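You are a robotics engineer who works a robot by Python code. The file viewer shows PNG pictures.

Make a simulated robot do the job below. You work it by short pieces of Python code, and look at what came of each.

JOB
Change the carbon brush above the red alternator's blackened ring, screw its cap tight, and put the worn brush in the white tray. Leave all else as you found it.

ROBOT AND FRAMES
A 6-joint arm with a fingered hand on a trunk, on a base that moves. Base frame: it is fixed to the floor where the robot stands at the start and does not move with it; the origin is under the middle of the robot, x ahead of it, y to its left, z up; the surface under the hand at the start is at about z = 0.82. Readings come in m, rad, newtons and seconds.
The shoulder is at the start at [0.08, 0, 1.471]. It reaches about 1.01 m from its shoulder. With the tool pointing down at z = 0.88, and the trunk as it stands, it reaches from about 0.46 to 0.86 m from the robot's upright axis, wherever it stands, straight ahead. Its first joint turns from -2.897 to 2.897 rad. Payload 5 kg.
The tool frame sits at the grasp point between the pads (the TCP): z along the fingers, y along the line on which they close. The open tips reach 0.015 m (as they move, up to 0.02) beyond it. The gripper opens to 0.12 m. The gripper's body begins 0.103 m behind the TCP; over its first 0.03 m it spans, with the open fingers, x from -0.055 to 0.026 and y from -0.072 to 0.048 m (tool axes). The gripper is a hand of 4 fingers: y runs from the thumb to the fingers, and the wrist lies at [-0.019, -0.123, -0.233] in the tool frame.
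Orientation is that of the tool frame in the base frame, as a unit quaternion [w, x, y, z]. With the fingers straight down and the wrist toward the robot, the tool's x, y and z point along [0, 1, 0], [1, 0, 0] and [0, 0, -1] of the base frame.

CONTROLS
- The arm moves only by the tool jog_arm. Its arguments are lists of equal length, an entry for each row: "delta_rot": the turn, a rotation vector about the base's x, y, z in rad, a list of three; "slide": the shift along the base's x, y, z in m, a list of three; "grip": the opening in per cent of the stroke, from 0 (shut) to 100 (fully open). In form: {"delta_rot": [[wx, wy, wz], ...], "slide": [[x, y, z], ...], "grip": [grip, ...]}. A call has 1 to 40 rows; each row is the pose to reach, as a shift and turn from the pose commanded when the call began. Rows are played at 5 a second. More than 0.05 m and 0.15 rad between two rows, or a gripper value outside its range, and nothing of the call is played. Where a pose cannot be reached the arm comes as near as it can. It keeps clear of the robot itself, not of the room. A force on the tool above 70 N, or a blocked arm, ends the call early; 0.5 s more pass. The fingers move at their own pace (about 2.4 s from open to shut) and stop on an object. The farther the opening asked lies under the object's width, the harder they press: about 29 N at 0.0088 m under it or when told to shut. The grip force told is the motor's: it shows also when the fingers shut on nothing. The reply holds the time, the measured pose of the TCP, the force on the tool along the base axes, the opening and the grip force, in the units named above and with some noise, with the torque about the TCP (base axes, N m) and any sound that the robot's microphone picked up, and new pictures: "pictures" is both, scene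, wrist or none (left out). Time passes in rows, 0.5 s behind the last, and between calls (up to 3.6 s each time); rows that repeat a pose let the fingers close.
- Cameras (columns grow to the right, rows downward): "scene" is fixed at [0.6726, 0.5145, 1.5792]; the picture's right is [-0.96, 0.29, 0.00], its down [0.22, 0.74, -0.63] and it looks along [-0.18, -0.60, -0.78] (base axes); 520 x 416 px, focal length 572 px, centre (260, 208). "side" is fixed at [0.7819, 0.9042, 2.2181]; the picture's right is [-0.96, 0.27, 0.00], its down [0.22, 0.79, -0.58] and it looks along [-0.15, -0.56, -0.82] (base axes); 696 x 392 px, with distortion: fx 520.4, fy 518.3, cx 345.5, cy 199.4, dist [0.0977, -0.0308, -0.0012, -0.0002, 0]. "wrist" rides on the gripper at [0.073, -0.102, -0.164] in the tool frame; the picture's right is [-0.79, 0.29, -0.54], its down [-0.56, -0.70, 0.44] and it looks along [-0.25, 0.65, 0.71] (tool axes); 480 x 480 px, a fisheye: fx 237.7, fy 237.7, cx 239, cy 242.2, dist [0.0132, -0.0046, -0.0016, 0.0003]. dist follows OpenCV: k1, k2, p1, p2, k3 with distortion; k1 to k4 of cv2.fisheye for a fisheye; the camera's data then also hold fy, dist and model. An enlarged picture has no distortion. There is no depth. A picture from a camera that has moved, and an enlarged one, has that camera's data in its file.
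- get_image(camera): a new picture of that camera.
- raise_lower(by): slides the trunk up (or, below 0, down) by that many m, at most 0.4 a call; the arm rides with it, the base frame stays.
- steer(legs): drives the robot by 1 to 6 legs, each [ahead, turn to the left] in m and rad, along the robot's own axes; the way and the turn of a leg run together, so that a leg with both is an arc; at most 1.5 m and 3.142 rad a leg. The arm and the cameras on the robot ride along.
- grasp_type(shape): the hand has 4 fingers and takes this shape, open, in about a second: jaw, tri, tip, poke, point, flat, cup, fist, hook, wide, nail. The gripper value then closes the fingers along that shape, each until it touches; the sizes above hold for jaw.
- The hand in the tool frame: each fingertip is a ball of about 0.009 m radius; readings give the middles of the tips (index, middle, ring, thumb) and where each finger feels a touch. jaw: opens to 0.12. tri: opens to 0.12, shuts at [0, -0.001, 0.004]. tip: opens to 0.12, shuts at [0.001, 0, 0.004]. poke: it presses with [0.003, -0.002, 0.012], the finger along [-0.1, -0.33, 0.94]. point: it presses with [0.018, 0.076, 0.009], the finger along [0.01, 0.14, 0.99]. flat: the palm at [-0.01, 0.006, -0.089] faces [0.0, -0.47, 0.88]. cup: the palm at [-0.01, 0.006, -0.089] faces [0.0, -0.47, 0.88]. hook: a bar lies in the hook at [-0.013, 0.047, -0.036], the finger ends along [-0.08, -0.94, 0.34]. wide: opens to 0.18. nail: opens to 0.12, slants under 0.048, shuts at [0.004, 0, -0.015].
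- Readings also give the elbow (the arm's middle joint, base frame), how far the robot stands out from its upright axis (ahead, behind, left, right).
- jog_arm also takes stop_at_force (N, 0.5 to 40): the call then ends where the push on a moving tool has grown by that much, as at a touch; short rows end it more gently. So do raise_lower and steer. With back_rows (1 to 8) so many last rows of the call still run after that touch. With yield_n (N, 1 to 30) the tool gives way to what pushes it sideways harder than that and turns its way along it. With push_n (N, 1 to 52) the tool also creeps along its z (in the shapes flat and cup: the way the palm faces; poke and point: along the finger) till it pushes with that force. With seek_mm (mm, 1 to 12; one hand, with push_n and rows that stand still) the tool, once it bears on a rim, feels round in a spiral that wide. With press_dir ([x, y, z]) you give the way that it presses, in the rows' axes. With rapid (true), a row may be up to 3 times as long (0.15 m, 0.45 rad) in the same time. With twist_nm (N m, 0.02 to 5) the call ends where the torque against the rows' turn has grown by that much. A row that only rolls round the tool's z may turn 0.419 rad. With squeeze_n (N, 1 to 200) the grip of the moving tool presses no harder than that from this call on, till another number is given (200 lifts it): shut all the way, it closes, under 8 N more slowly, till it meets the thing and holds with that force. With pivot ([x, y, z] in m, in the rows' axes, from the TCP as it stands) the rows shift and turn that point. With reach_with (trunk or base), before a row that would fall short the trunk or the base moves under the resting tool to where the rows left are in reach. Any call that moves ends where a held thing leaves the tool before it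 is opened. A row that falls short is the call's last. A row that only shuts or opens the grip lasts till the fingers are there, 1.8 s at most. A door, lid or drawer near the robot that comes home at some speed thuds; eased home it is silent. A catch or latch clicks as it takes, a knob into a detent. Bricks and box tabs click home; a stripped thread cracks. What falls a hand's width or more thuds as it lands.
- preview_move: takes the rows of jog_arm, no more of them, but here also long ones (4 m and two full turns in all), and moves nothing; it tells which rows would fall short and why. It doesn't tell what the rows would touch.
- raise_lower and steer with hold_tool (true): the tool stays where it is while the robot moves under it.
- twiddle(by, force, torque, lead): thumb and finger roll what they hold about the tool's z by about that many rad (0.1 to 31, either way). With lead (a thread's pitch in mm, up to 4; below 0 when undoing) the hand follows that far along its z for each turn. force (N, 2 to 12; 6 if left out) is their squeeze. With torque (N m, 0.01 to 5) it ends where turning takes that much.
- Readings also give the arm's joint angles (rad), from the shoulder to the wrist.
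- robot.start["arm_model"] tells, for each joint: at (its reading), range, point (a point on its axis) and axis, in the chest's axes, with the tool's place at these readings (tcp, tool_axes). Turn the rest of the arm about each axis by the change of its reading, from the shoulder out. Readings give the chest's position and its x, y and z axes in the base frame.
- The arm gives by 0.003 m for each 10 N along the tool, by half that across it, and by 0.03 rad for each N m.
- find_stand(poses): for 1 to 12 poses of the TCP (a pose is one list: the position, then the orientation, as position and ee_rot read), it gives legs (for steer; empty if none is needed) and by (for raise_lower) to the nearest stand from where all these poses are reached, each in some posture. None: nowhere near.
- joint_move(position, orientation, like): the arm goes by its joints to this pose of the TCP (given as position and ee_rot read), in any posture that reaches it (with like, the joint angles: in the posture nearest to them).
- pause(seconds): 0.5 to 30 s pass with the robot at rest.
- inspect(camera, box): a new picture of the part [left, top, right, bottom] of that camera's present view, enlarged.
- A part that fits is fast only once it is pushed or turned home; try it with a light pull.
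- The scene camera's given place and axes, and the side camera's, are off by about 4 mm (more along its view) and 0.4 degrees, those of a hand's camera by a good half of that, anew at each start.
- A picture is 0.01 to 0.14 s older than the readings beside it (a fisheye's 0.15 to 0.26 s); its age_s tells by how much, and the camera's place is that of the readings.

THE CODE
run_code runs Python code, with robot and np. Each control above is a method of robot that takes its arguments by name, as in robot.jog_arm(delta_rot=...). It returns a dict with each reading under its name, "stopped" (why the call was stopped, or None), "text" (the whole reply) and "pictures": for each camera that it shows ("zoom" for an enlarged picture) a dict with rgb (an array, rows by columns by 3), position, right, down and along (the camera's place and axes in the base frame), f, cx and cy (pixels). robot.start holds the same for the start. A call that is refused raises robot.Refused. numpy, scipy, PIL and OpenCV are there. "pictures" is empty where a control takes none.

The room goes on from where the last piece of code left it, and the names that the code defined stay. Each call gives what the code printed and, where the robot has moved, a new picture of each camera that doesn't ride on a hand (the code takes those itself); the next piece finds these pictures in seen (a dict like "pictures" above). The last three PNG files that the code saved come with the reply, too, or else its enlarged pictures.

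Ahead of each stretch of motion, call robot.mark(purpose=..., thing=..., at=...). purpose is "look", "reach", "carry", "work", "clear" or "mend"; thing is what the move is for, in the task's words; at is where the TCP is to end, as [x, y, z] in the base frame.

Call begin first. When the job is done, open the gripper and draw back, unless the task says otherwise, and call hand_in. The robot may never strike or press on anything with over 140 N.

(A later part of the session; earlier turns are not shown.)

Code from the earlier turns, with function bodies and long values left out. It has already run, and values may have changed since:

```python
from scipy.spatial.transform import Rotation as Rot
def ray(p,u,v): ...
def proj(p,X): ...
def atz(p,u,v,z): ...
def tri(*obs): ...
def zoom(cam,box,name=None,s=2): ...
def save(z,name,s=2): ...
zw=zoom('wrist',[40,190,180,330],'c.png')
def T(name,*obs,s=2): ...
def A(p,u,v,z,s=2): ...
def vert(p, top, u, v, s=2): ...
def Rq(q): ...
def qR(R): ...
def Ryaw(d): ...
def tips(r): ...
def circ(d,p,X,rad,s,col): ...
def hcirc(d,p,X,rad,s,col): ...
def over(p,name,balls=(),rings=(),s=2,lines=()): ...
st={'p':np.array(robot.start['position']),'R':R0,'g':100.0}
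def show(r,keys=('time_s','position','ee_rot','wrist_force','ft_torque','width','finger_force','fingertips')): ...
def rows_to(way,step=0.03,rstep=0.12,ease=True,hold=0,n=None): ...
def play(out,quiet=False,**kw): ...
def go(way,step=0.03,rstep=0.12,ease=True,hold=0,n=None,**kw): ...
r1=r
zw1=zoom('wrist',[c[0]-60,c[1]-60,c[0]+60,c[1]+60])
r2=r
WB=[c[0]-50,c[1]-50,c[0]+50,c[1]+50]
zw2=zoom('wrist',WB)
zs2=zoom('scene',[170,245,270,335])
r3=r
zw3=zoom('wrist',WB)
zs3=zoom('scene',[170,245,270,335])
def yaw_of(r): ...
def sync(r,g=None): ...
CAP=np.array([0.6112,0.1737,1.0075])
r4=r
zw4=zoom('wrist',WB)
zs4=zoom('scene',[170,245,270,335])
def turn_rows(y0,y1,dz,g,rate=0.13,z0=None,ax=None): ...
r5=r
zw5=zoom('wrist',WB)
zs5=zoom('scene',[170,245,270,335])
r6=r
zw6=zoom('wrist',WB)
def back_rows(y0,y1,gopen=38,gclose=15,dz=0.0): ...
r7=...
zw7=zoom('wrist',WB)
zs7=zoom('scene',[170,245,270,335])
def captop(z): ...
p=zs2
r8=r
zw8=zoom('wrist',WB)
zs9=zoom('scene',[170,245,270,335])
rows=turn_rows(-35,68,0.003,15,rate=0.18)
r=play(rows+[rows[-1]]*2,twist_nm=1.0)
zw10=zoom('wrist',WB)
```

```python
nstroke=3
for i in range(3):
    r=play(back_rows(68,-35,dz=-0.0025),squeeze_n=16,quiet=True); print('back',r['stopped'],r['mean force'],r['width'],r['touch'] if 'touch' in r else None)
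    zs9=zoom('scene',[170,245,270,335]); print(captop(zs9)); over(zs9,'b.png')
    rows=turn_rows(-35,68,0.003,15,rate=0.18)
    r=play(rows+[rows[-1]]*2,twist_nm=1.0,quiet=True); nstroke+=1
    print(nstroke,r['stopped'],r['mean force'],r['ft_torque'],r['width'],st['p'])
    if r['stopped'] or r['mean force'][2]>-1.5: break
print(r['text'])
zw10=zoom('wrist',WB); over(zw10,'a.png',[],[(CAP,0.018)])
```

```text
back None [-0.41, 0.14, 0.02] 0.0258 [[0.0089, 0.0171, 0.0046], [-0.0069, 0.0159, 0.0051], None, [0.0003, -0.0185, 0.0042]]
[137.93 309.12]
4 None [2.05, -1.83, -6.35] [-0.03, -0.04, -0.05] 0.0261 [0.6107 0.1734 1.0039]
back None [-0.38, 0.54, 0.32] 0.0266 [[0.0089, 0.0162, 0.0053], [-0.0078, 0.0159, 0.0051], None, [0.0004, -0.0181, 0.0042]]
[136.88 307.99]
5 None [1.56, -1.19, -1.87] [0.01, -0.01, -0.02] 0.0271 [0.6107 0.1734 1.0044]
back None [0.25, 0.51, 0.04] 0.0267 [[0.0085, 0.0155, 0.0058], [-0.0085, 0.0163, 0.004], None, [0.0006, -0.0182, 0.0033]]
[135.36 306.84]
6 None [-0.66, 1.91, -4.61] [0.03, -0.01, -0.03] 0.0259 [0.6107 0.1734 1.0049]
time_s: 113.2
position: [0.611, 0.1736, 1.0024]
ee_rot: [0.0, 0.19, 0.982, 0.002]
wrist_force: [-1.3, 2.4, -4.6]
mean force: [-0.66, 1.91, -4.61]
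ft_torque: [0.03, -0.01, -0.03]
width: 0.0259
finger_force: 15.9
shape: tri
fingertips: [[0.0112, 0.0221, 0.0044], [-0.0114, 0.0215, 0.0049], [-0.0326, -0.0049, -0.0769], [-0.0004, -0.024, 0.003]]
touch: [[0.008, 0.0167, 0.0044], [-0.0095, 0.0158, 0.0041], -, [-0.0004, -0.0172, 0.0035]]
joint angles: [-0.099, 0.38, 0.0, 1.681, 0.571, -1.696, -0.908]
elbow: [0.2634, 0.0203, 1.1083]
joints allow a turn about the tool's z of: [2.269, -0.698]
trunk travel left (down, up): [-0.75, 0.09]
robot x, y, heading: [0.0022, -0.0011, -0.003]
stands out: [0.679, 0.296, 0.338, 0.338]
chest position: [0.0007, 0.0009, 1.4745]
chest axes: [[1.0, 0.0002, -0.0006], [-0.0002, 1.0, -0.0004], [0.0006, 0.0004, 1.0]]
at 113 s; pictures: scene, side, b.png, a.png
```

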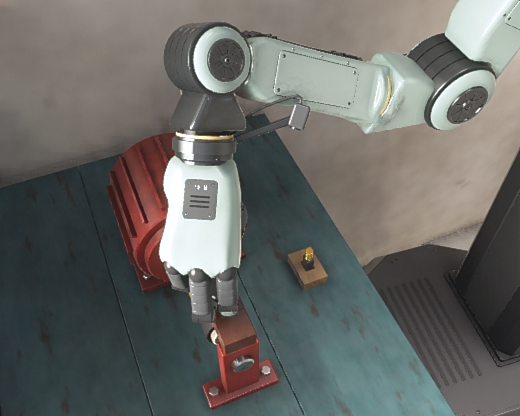

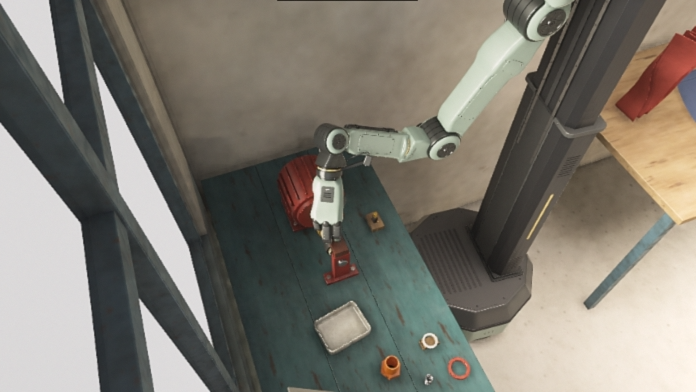

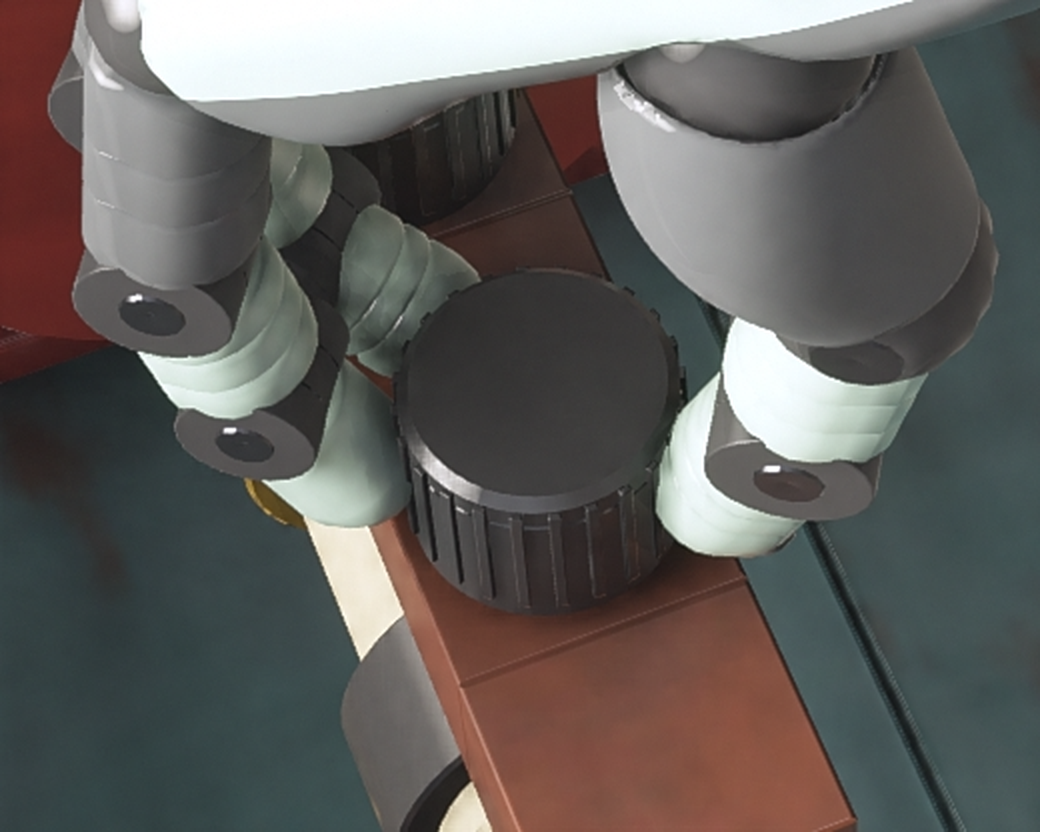

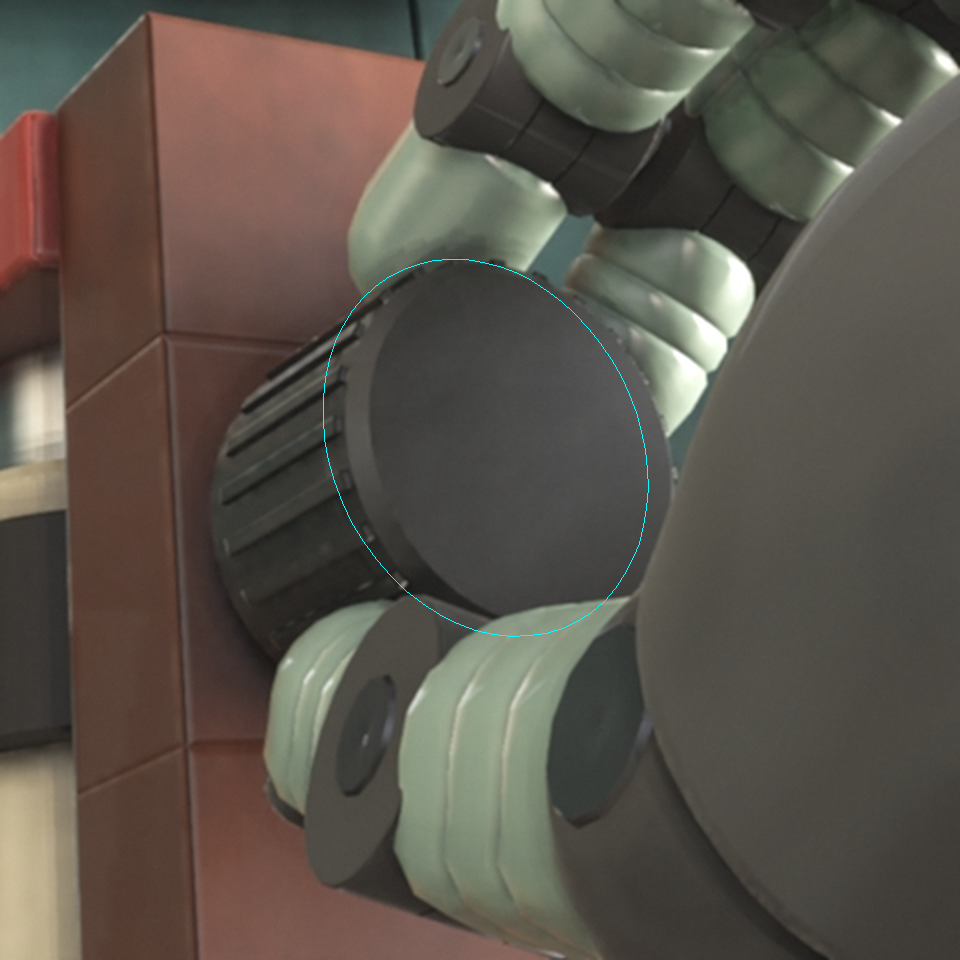

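```python
for i in range(3):
    r=play(back_rows(68,-35,dz=-0.0024),squeeze_n=16,quiet=True); print('back',r['stopped'],r['mean force'],r['width'],r['touch'] if 'touch' in r else None)
    zs9=zoom('scene',[170,245,270,335]); print(captop(zs9)); over(zs9,'b.png')
    rows=turn_rows(-35,68,0.003,15,rate=0.18)
    r=play(rows+[rows[-1]]*2,twist_nm=1.0,quiet=True); nstroke+=1
    print(nstroke,r['stopped'],r['mean force'],r['ft_torque'],r['width'],st['p'], r.get('sound'))
    if r['stopped'] or r['mean force'][2]>-1.5: break
print(r['text'])
zw10=zoom('wrist',WB); over(zw10,'a.png',[],[(CAP,0.018)])
```

```text
back None [-0.33, 0.07, 0.17] 0.0277 [[0.009, 0.0175, 0.0046], [-0.0087, 0.0147, 0.004], None, [-0.0004, -0.0181, 0.0025]]
[134.11 306.  ]
7 None [2.13, -1.03, -2.48] [0.03, 0.02, 0.01] 0.0265 [0.6107 0.1734 1.0055] None
back None [-0.64, 0.59, -0.01] 0.0287 [[0.008, 0.0167, 0.0049], [-0.0079, 0.0165, 0.0038], None, [-0.0003, -0.0172, 0.0023]]
[133.01 304.81]
8 None [1.0, -1.31, -6.0] [0.01, -0.02, -0.05] 0.0272 [0.6107 0.1734 1.0061] None
back None [-0.51, 0.39, 0.28] 0.0294 [[0.0076, 0.017, 0.0049], [-0.0076, 0.0163, 0.0036], None, [0.0005, -0.0168, 0.003]]
[131.75 303.72]
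9 None [2.2, -0.99, -4.51] [0.03, -0.03, -0.01] 0.0283 [0.6107 0.1734 1.0067] None
time_s: 139.1
position: [0.6118, 0.1718, 1.0052]
ee_rot: [-0.001, 0.19, 0.982, 0.002]
wrist_force: [3.1, -1.4, -4.1]
mean force: [2.2, -0.99, -4.51]
ft_torque: [0.03, -0.03, -0.01]
width: 0.0283
finger_force: 16.1
shape: tri
fingertips: [[0.0105, 0.0241, 0.0048], [-0.0114, 0.021, 0.0043], [-0.0335, -0.0066, -0.0775], [0.0002, -0.025, 0.0031]]
touch: [[0.008, 0.0162, 0.005], [-0.0077, 0.0164, 0.0032], -, [0.0001, -0.0173, 0.0031]]
joint angles: [-0.099, 0.386, 0.0, 1.679, 0.571, -1.703, -0.902]
elbow: [0.2679, 0.0195, 1.1077]
joints allow a turn about the tool's z of: [2.269, -0.698]
trunk travel left (down, up): [-0.75, 0.09]
robot x, y, heading: [0.0022, -0.0011, -0.003]
stands out: [0.68, 0.296, 0.338, 0.338]
chest position: [0.0018, 0.0, 1.4734]
chest axes: [[1.0, 0.0, -0.001], [0.0, 1.0, -0.0001], [0.001, 0.0001, 1.0]]
at 139 s; pictures: scene, side, b.png, a.png
```

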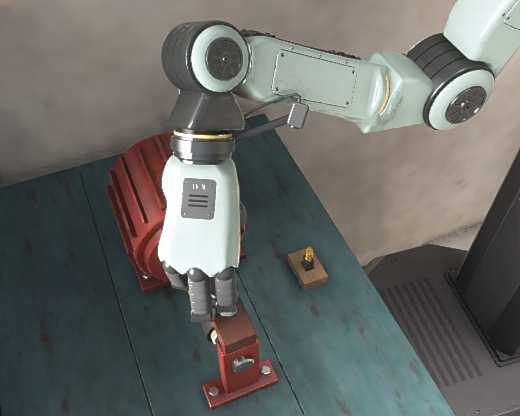

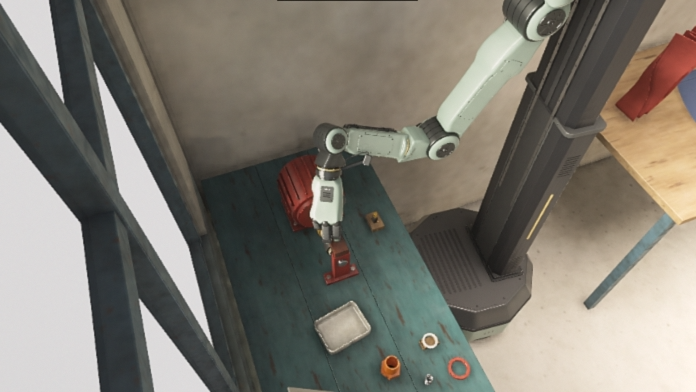

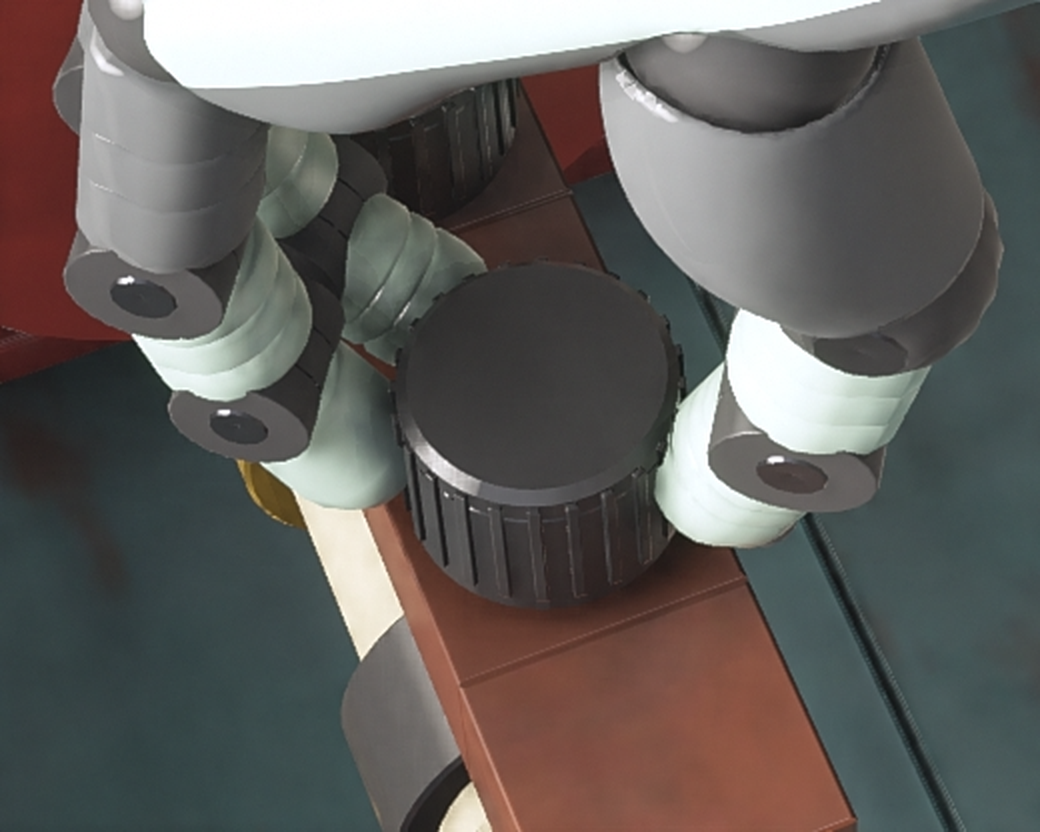

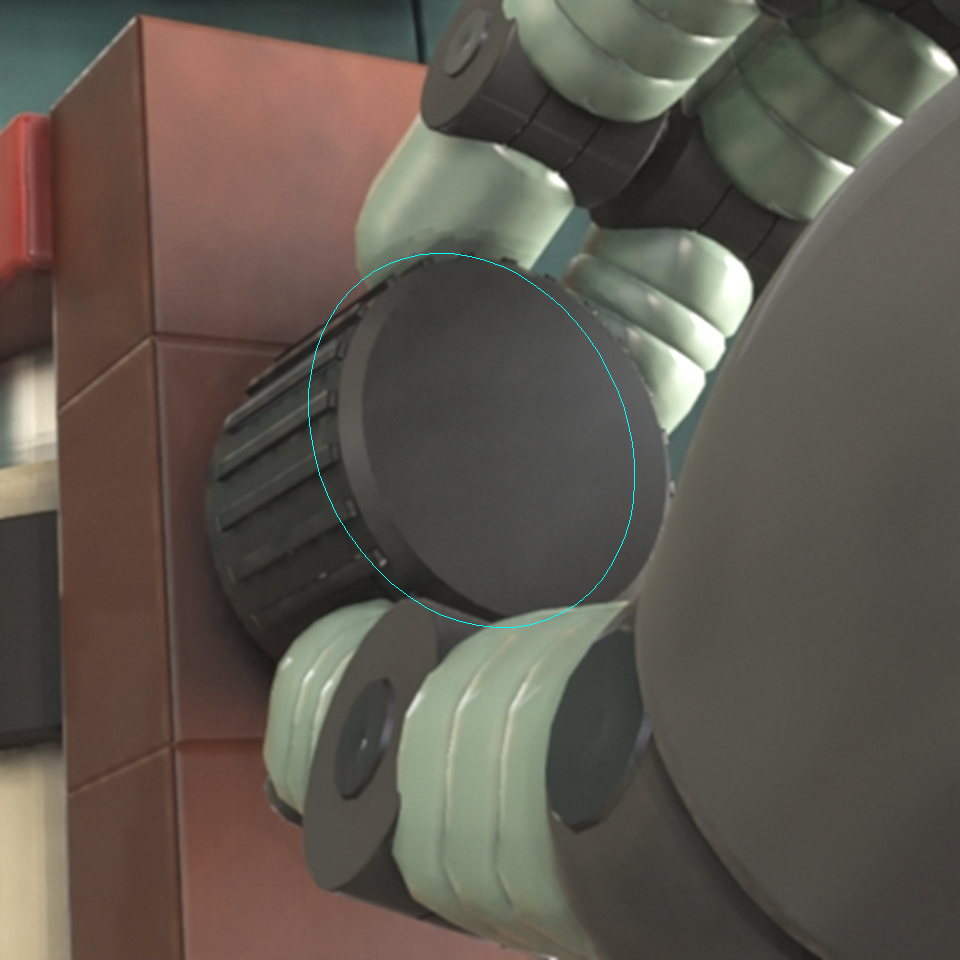

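```python
for i in range(3):
    r=play(back_rows(68,-35,dz=-0.0024),squeeze_n=16,quiet=True); print('back',r['stopped'],r['mean force'],r['width'],r['touch'] if 'touch' in r else None)
    zs9=zoom('scene',[170,245,270,335]); print(captop(zs9)); over(zs9,'b.png')
    rows=turn_rows(-35,68,0.003,15,rate=0.18)
    r=play(rows+[rows[-1]]*2,twist_nm=1.0,quiet=True); nstroke+=1
    print(nstroke,r['stopped'],r['mean force'],r['ft_torque'],r['width'],st['p'], r.get('sound'))
    if r['stopped'] or r['mean force'][2]>-1.5: break
print(r['text'])
zw10=zoom('wrist',WB); over(zw10,'a.png',[],[(CAP,0.018)])
```

```text
back None [-0.98, 0.57, 0.02] 0.0277 [[0.0089, 0.0167, 0.0055], [-0.0077, 0.0161, 0.004], None, [-0.0003, -0.0178, 0.0023]]
[130.27 302.34]
10 None [0.85, -1.18, -3.01] [0.03, -0.01, -0.04] 0.0266 [0.6107 0.1734 1.0073] None
back None [-0.03, -0.04, 0.4] 0.0274 [[0.0089, 0.0158, 0.0052], [-0.008, 0.0164, 0.0044], None, [0.0002, -0.0185, 0.0022]]
[129.23 301.18]
11 None [-0.05, 0.42, -0.34] [-0.01, 0.03, 0.0] 0.0278 [0.6107 0.1734 1.0079] None
time_s: 156.2
position: [0.6124, 0.1733, 1.0082]
ee_rot: [0.002, 0.19, 0.982, 0.001]
wrist_force: [-0.2, 0.7, -0.3]
mean force: [-0.05, 0.42, -0.34]
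ft_torque: [-0.01, 0.03, 0.0]
width: 0.0278
finger_force: 16.4
shape: tri
fingertips: [[0.0129, 0.0225, 0.0045], [-0.0107, 0.0222, 0.0046], [-0.0331, -0.005, -0.0768], [-0.0001, -0.0251, 0.0025]]
touch: [[0.0091, 0.0159, 0.0047], [-0.0084, 0.0168, 0.0052], -, [-0.0005, -0.0177, 0.0028]]
joint angles: [-0.099, 0.386, 0.0, 1.688, 0.571, -1.705, -0.904]
elbow: [0.2692, 0.0176, 1.1077]
joints allow a turn about the tool's z of: [2.269, -0.698]
trunk travel left (down, up): [-0.75, 0.09]
robot x, y, heading: [0.0022, -0.0011, -0.003]
stands out: [0.679, 0.296, 0.338, 0.338]
chest position: [-0.0002, 0.0004, 1.4742]
chest axes: [[1.0, 0.0, -0.0001], [0.0, 1.0, 0.0], [0.0001, 0.0, 1.0]]
at 156 s; pictures: scene, side, b.png, a.png
```

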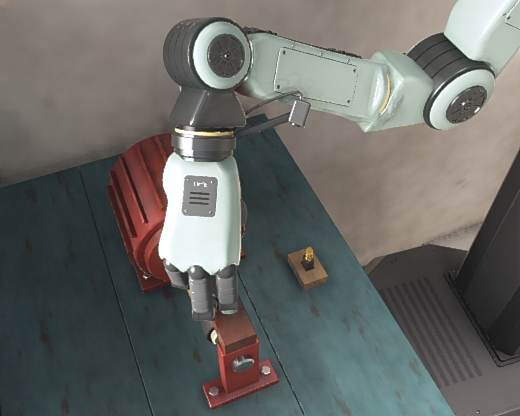

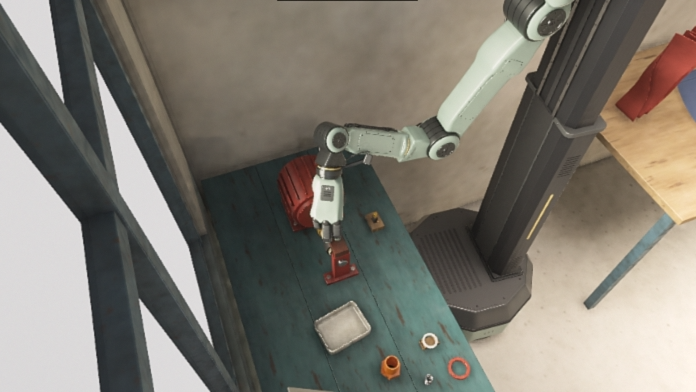

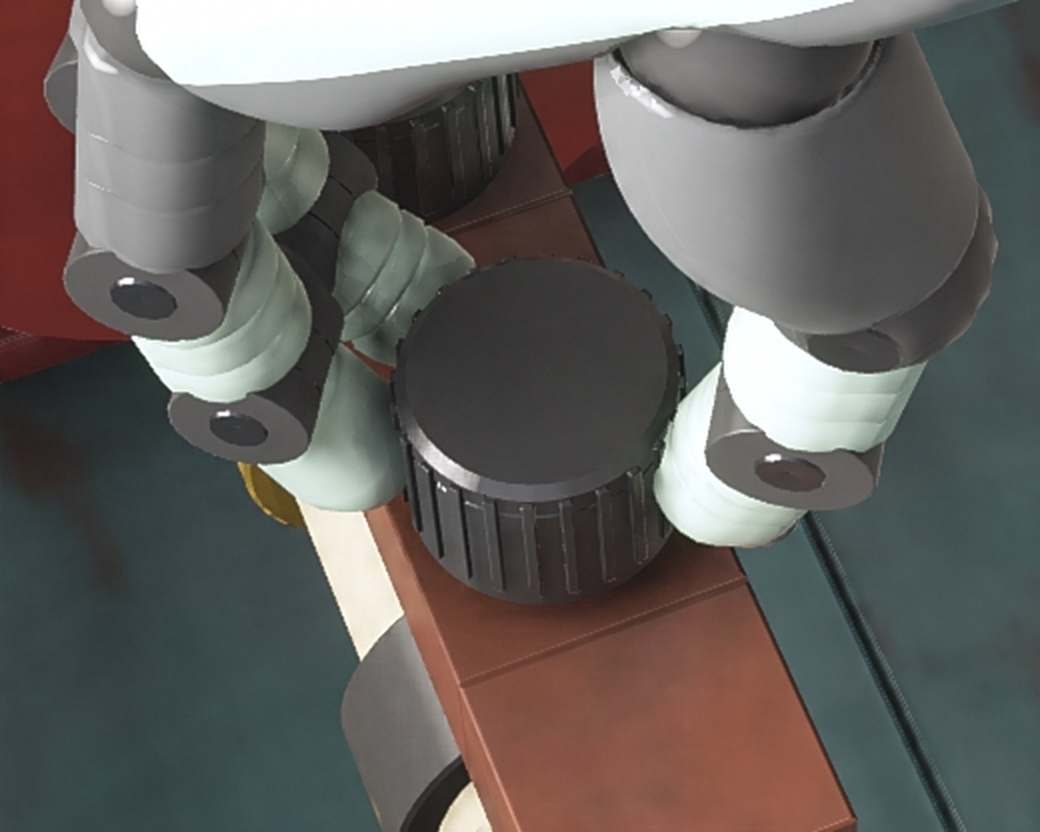

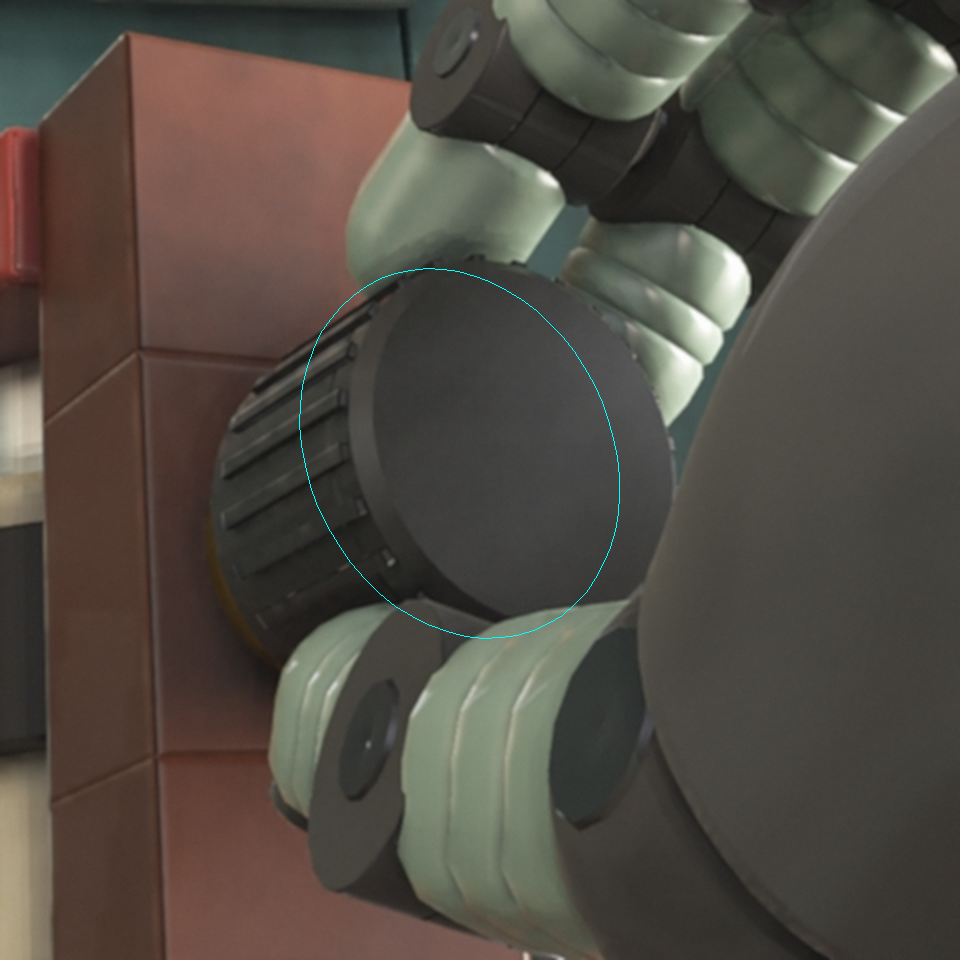

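```python
zfree=zw10; pfree=st['p'].copy()
sc=robot.start['pictures']['scene']
print('table edge',atz(sc,265,115,0.823),atz(sc,440,416,0.823))
PARK=np.array([0.475,0.205,0.0])
robot.mark(purpose='carry',thing='cap (set aside on the bench)',at=[0.475,0.205,0.843])
p=st['p'].copy()
r=go([([p[0],p[1],1.045],None,None)],step=0.008,stop_at_force=5)
if not r['stopped']:
    pass
zs11=zoom('scene',[170,245,270,335],'b.png')
zw11=zoom('wrist',[WB[0]-30,WB[1],WB[2]-10,WB[3]+20],'a.png')
```

```text
table edge [ 0.4174 -0.295   0.823 ] [0.3703 0.333  0.823 ]
time_s: 158.1
position: [0.6104, 0.1729, 1.0453]
ee_rot: [0.002, 0.191, 0.982, 0.002]
wrist_force: [-0.5, 0.7, -0.3]
ft_torque: [0.0, 0.02, 0.0]
width: 0.0274
finger_force: 16.2
shape: tri
fingertips: [[0.0129, 0.0225, 0.0045], [-0.0107, 0.0222, 0.0046], [-0.0331, -0.005, -0.0768], [0.0011, -0.0253, 0.0029]]
touch: [[0.0092, 0.0155, 0.0038], [-0.0075, 0.016, 0.0038], -, [0.0006, -0.0175, 0.0022]]
joint angles: [-0.101, 0.422, 0.0, 1.747, 0.578, -1.785, -0.848]
elbow: [0.2795, 0.0217, 1.1156]
joints allow a turn about the tool's z of: [2.094, -0.524]
trunk travel left (down, up): [-0.75, 0.09]
robot x, y, heading: [0.0022, -0.0011, -0.003]
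stands out: [0.678, 0.296, 0.338, 0.338]
chest position: [-0.0002, 0.0004, 1.4742]
chest axes: [[1.0, 0.0, -0.0001], [0.0, 1.0, 0.0], [0.0001, 0.0, 1.0]]
at 158 s; pictures: scene, side, b.png, a.png
```

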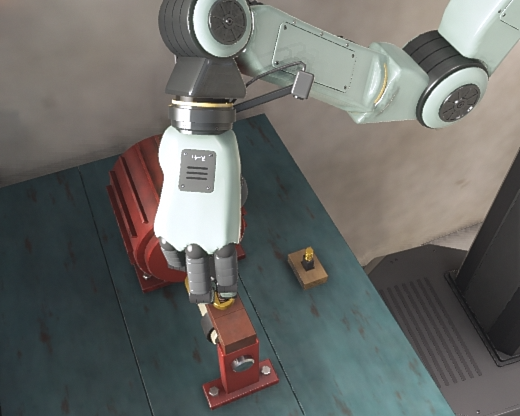

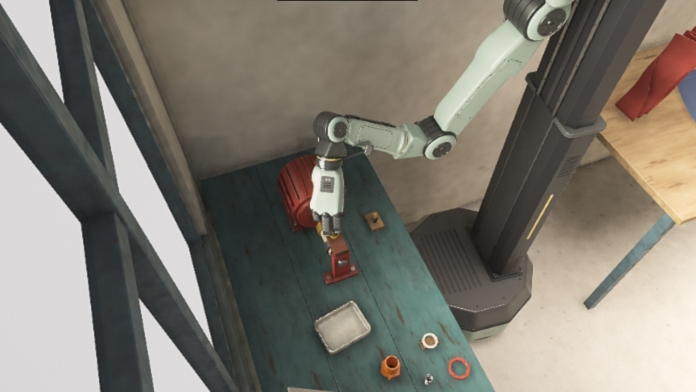

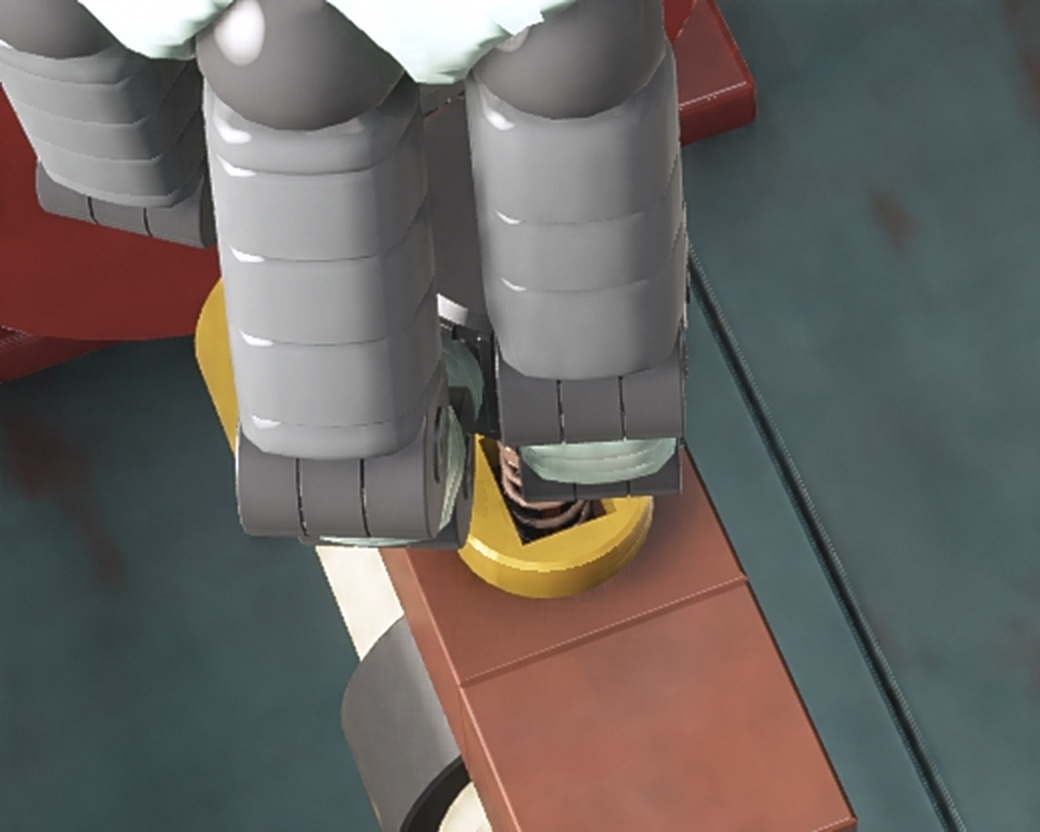

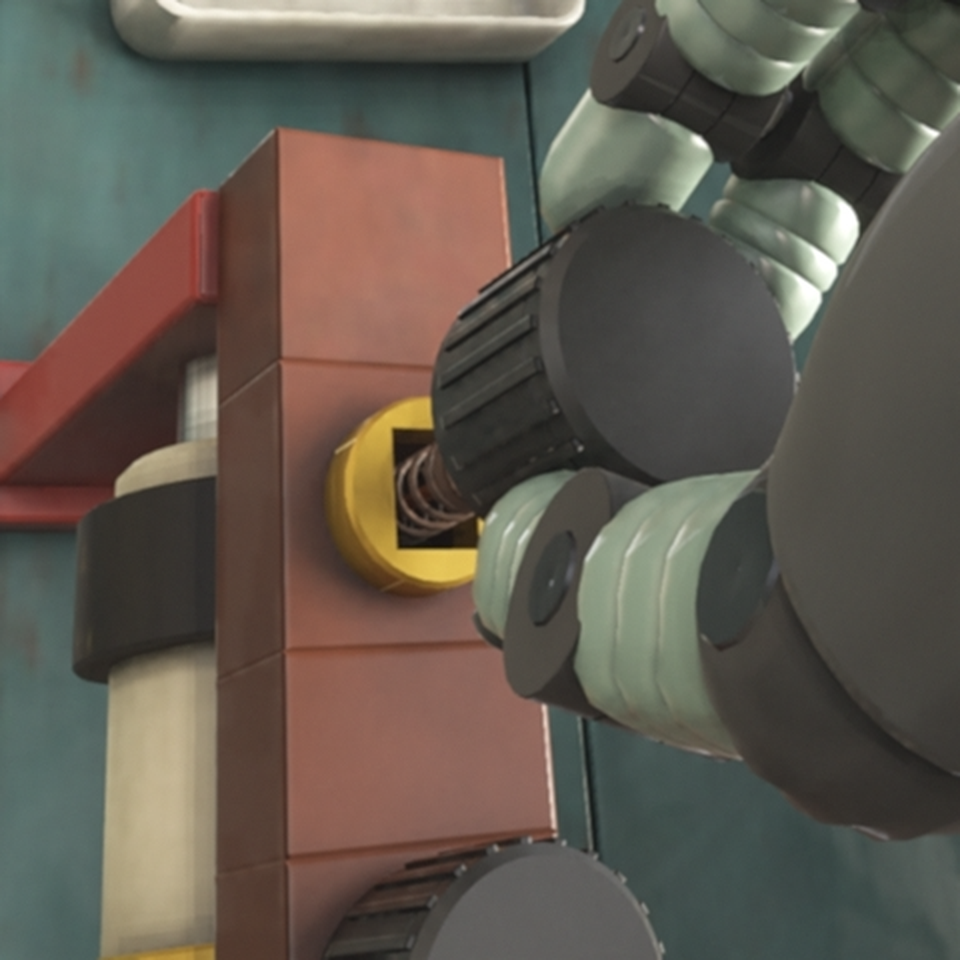

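```python
c=proj(robot.start['pictures']['side'],[0.611,0.173,1.0])
zd11=zoom('side',[c[0]-30,c[1]-22,c[0]+30,c[1]+22])
over(zd11,'a.png')
zw11b=zoom('wrist',[180,255,260,335]); over(zw11b,'b.png',[],[([0.611,0.1735,z],0.006) for z in (0.99,1.0,1.01,1.02)])
```

```text
at 158 s; pictures: a.png, b.png
```

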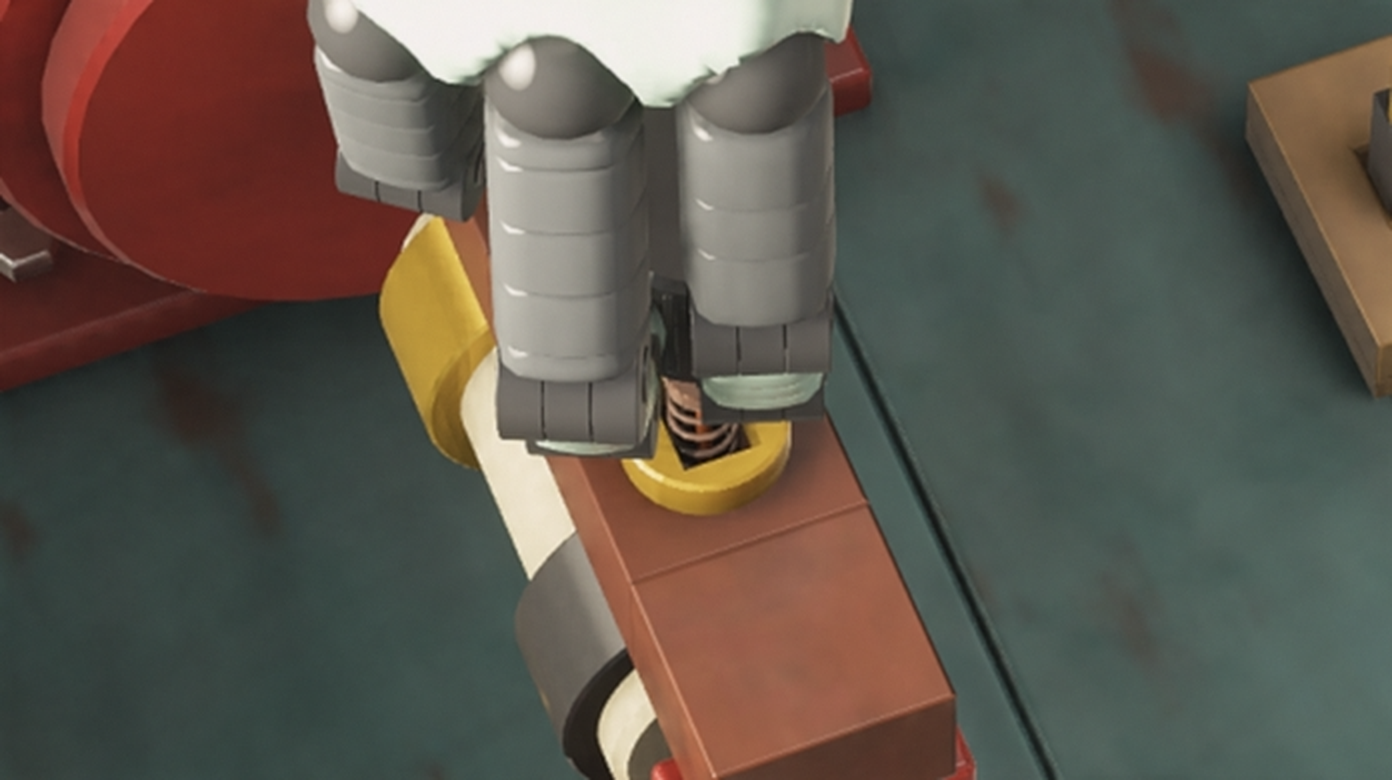

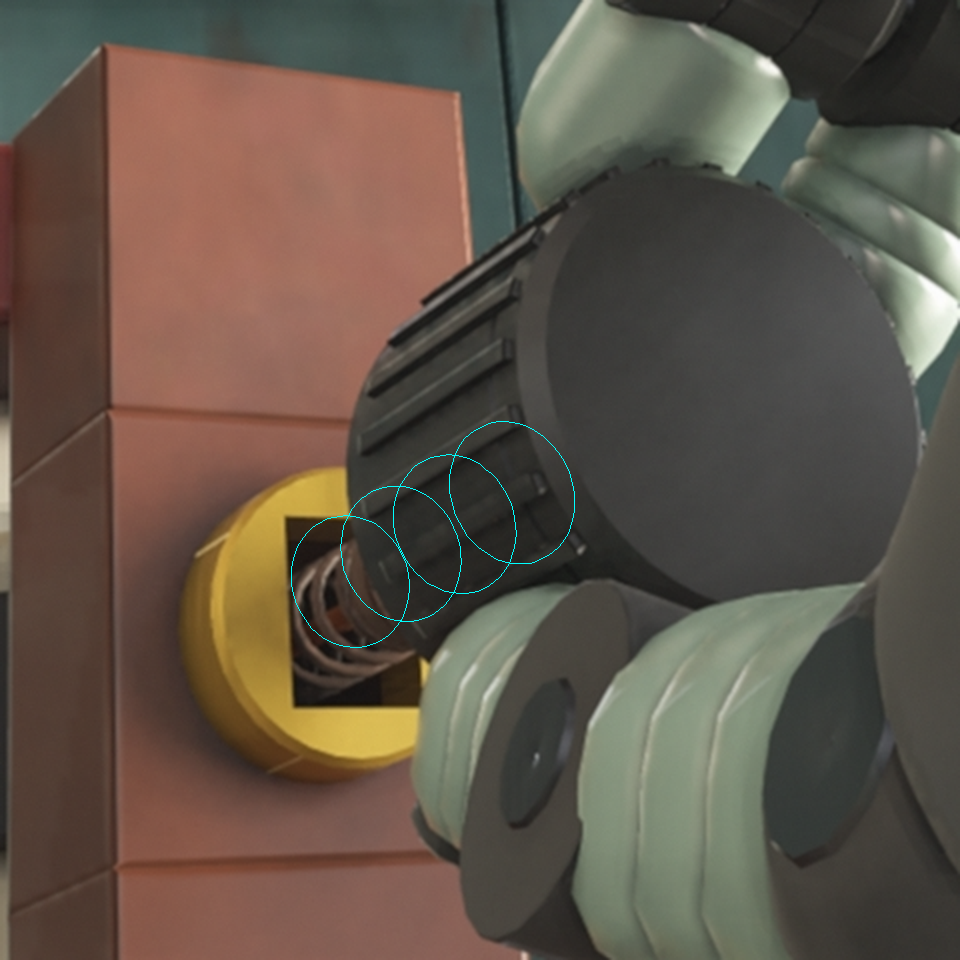

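```python
r=go([([0.555,0.186,1.045],Ryaw(52),None),([0.50,0.20,1.01],Ryaw(36),None),([0.478,0.205,0.94],Ryaw(24),None),([0.475,0.205,0.853],Ryaw(20),None)],step=0.03,quiet=True)
print(r['position'],r['stopped'],r['wrist_force'],r['width'])
r=go([([0.475,0.205,0.834],None,None)],step=0.002,ease=False,stop_at_force=2.5); r12=r
zw12=zoom('wrist',WB,'a.png')
c=proj(sc,[0.475,0.205,0.84]); zs12=zoom('scene',[c[0]-50,c[1]-45,c[0]+50,c[1]+45],'b.png')
```

```text
[0.4763, 0.2046, 0.8539] None [-0.9, 0.5, -0.5] 0.0274
time_s: 163.5
position: [0.4758, 0.2054, 0.8411]
ee_rot: [0.001, 0.574, 0.819, 0.001]
wrist_force: [-0.6, -0.5, -0.8]
ft_torque: [0.0, 0.01, -0.02]
width: 0.0276
finger_force: 15.4
shape: tri
fingertips: [[0.0121, 0.0213, 0.004], [-0.0114, 0.0212, 0.0039], [-0.0331, -0.005, -0.0768], [-0.0002, -0.0246, 0.0031]]
touch: [[0.0087, 0.0159, 0.0049], [-0.0081, 0.0162, 0.004], -, [0.0006, -0.0165, 0.003]]
joint angles: [-0.464, -0.147, 0.0, 1.861, -0.079, -1.07, 0.129]
elbow: [0.0621, -0.0105, 1.0619]
joints allow a turn about the tool's z of: [1.745, -2.269]
trunk travel left (down, up): [-0.75, 0.09]
robot x, y, heading: [0.0022, -0.0011, -0.003]
stands out: [0.548, 0.296, 0.338, 0.338]
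chest position: [-0.0002, 0.0005, 1.4742]
chest axes: [[1.0, 0.0, -0.0001], [0.0, 1.0, -0.0001], [0.0001, 0.0001, 1.0]]
stopped in row 9: the force on the tool changed by as much as was asked; the commanded pose now lies on the row's line, as far along as the tool got
at 164 s; pictures: scene, side, a.png, b.png
```

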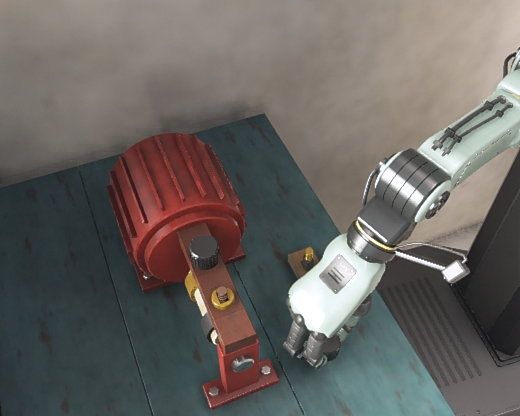

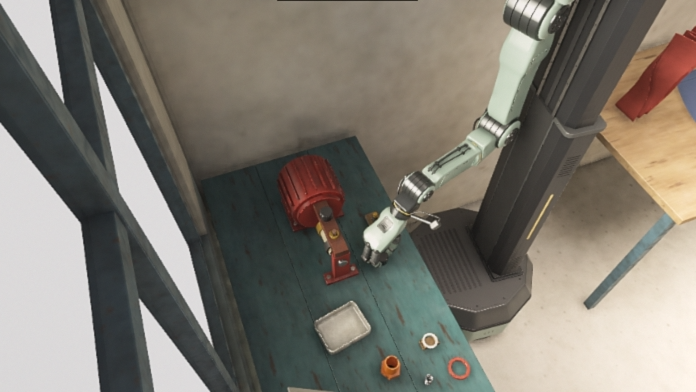

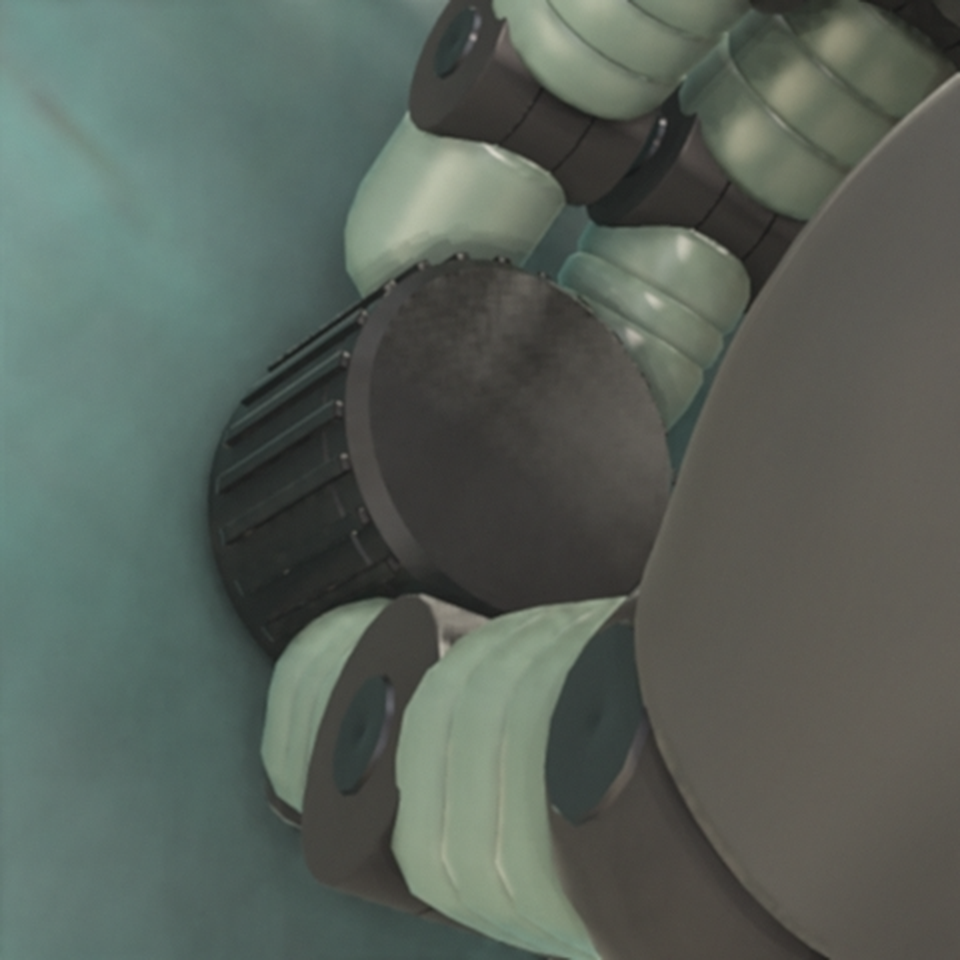

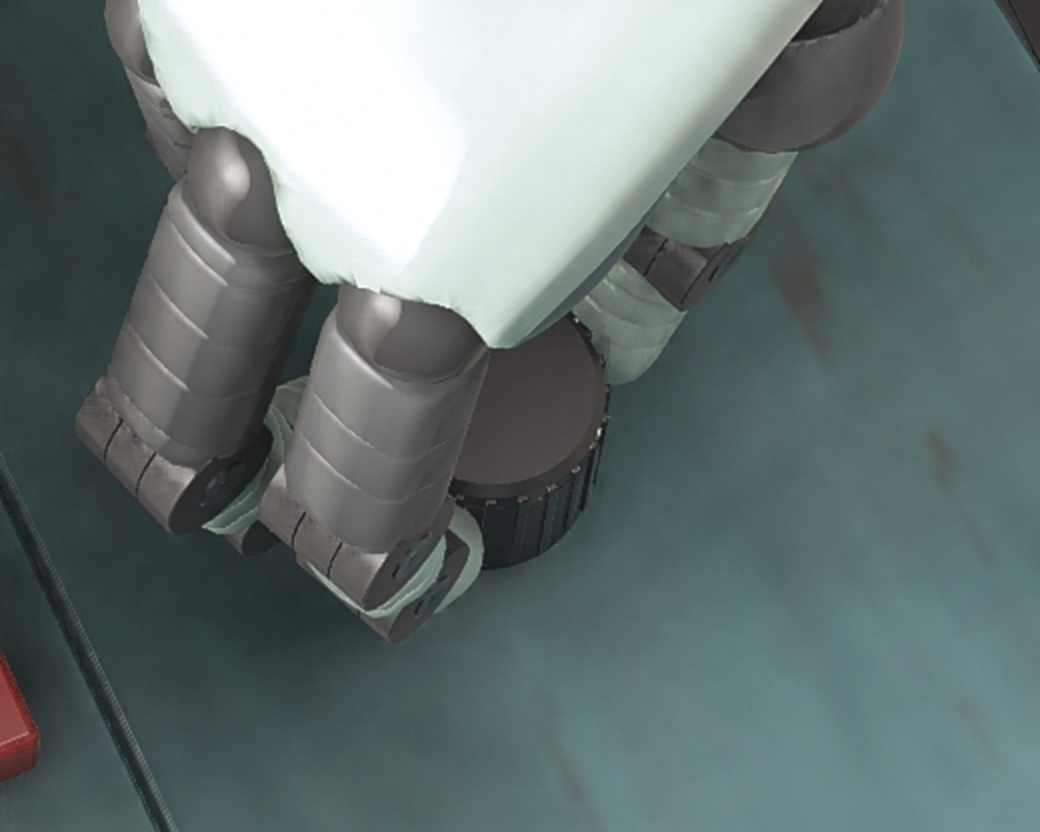

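```python
prs=[(robot.start,zw),(r1,zw1),(r2,zw2),(r3,zw3),(r4,zw4),(r5,zw5),(r6,zw6),(r7,zw7),(r8,zw8),(r12,zw12)]
def camR(p): 
    return Rot.from_matrix(np.array([p['right'],p['down'],p['along']]).T)
Rc=Rot.concatenate([Rq(r['ee_rot']).inv()*camR(p) for r,p in prs]); RCAM=Rc.mean(); print((Rc*RCAM.inv()).as_rotvec())
cs=np.array([(camR(p)*RCAM.inv()).inv().apply(p['position']-np.array(r['position'])) for r,p in prs]); print(cs,cs.mean(0),cs.std(0)); CCAM=cs.mean(0)
def tcp_cam(p):
    R=camR(p)*RCAM.inv(); return p['position']-R.apply(CCAM),R
print(tcp_cam(zw12)[0],tcp_cam(zfree)[0],pfree)
zs13=zoom('scene',[190,265,260,330],'a.png')
zd13=zoom('side',[300,205,370,265],'b.png')
```

```text
[[ 0.0014  0.0004  0.0004]
 [-0.0009  0.0003 -0.0017]
 [ 0.0005 -0.0007  0.    ]
 [-0.002  -0.0012 -0.001 ]
 [ 0.003  -0.0007  0.001 ]
 [ 0.0006  0.0002 -0.0007]
 [-0.0013 -0.0007  0.0003]
 [-0.0026  0.0005  0.0007]
 [ 0.0012  0.0013  0.0016]
 [ 0.0002  0.0006 -0.0007]]
[[ 0.0726 -0.1009 -0.1634]
 [ 0.0735 -0.1009 -0.1647]
 [ 0.0735 -0.1011 -0.1624]
 [ 0.0735 -0.1017 -0.1635]
 [ 0.074  -0.1011 -0.1643]
 [ 0.074  -0.1028 -0.1632]
 [ 0.0729 -0.1008 -0.1643]
 [ 0.0736 -0.1009 -0.1638]
 [ 0.0729 -0.1011 -0.163 ]
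 [ 0.0723 -0.0999 -0.165 ]] [ 0.0733 -0.1011 -0.1638] [0.0006 0.0007 0.0008]
[0.4773 0.2049 0.8423] [0.6123 0.1721 1.0083] [0.6107 0.1734 1.0079]
at 164 s; pictures: a.png, b.png
```

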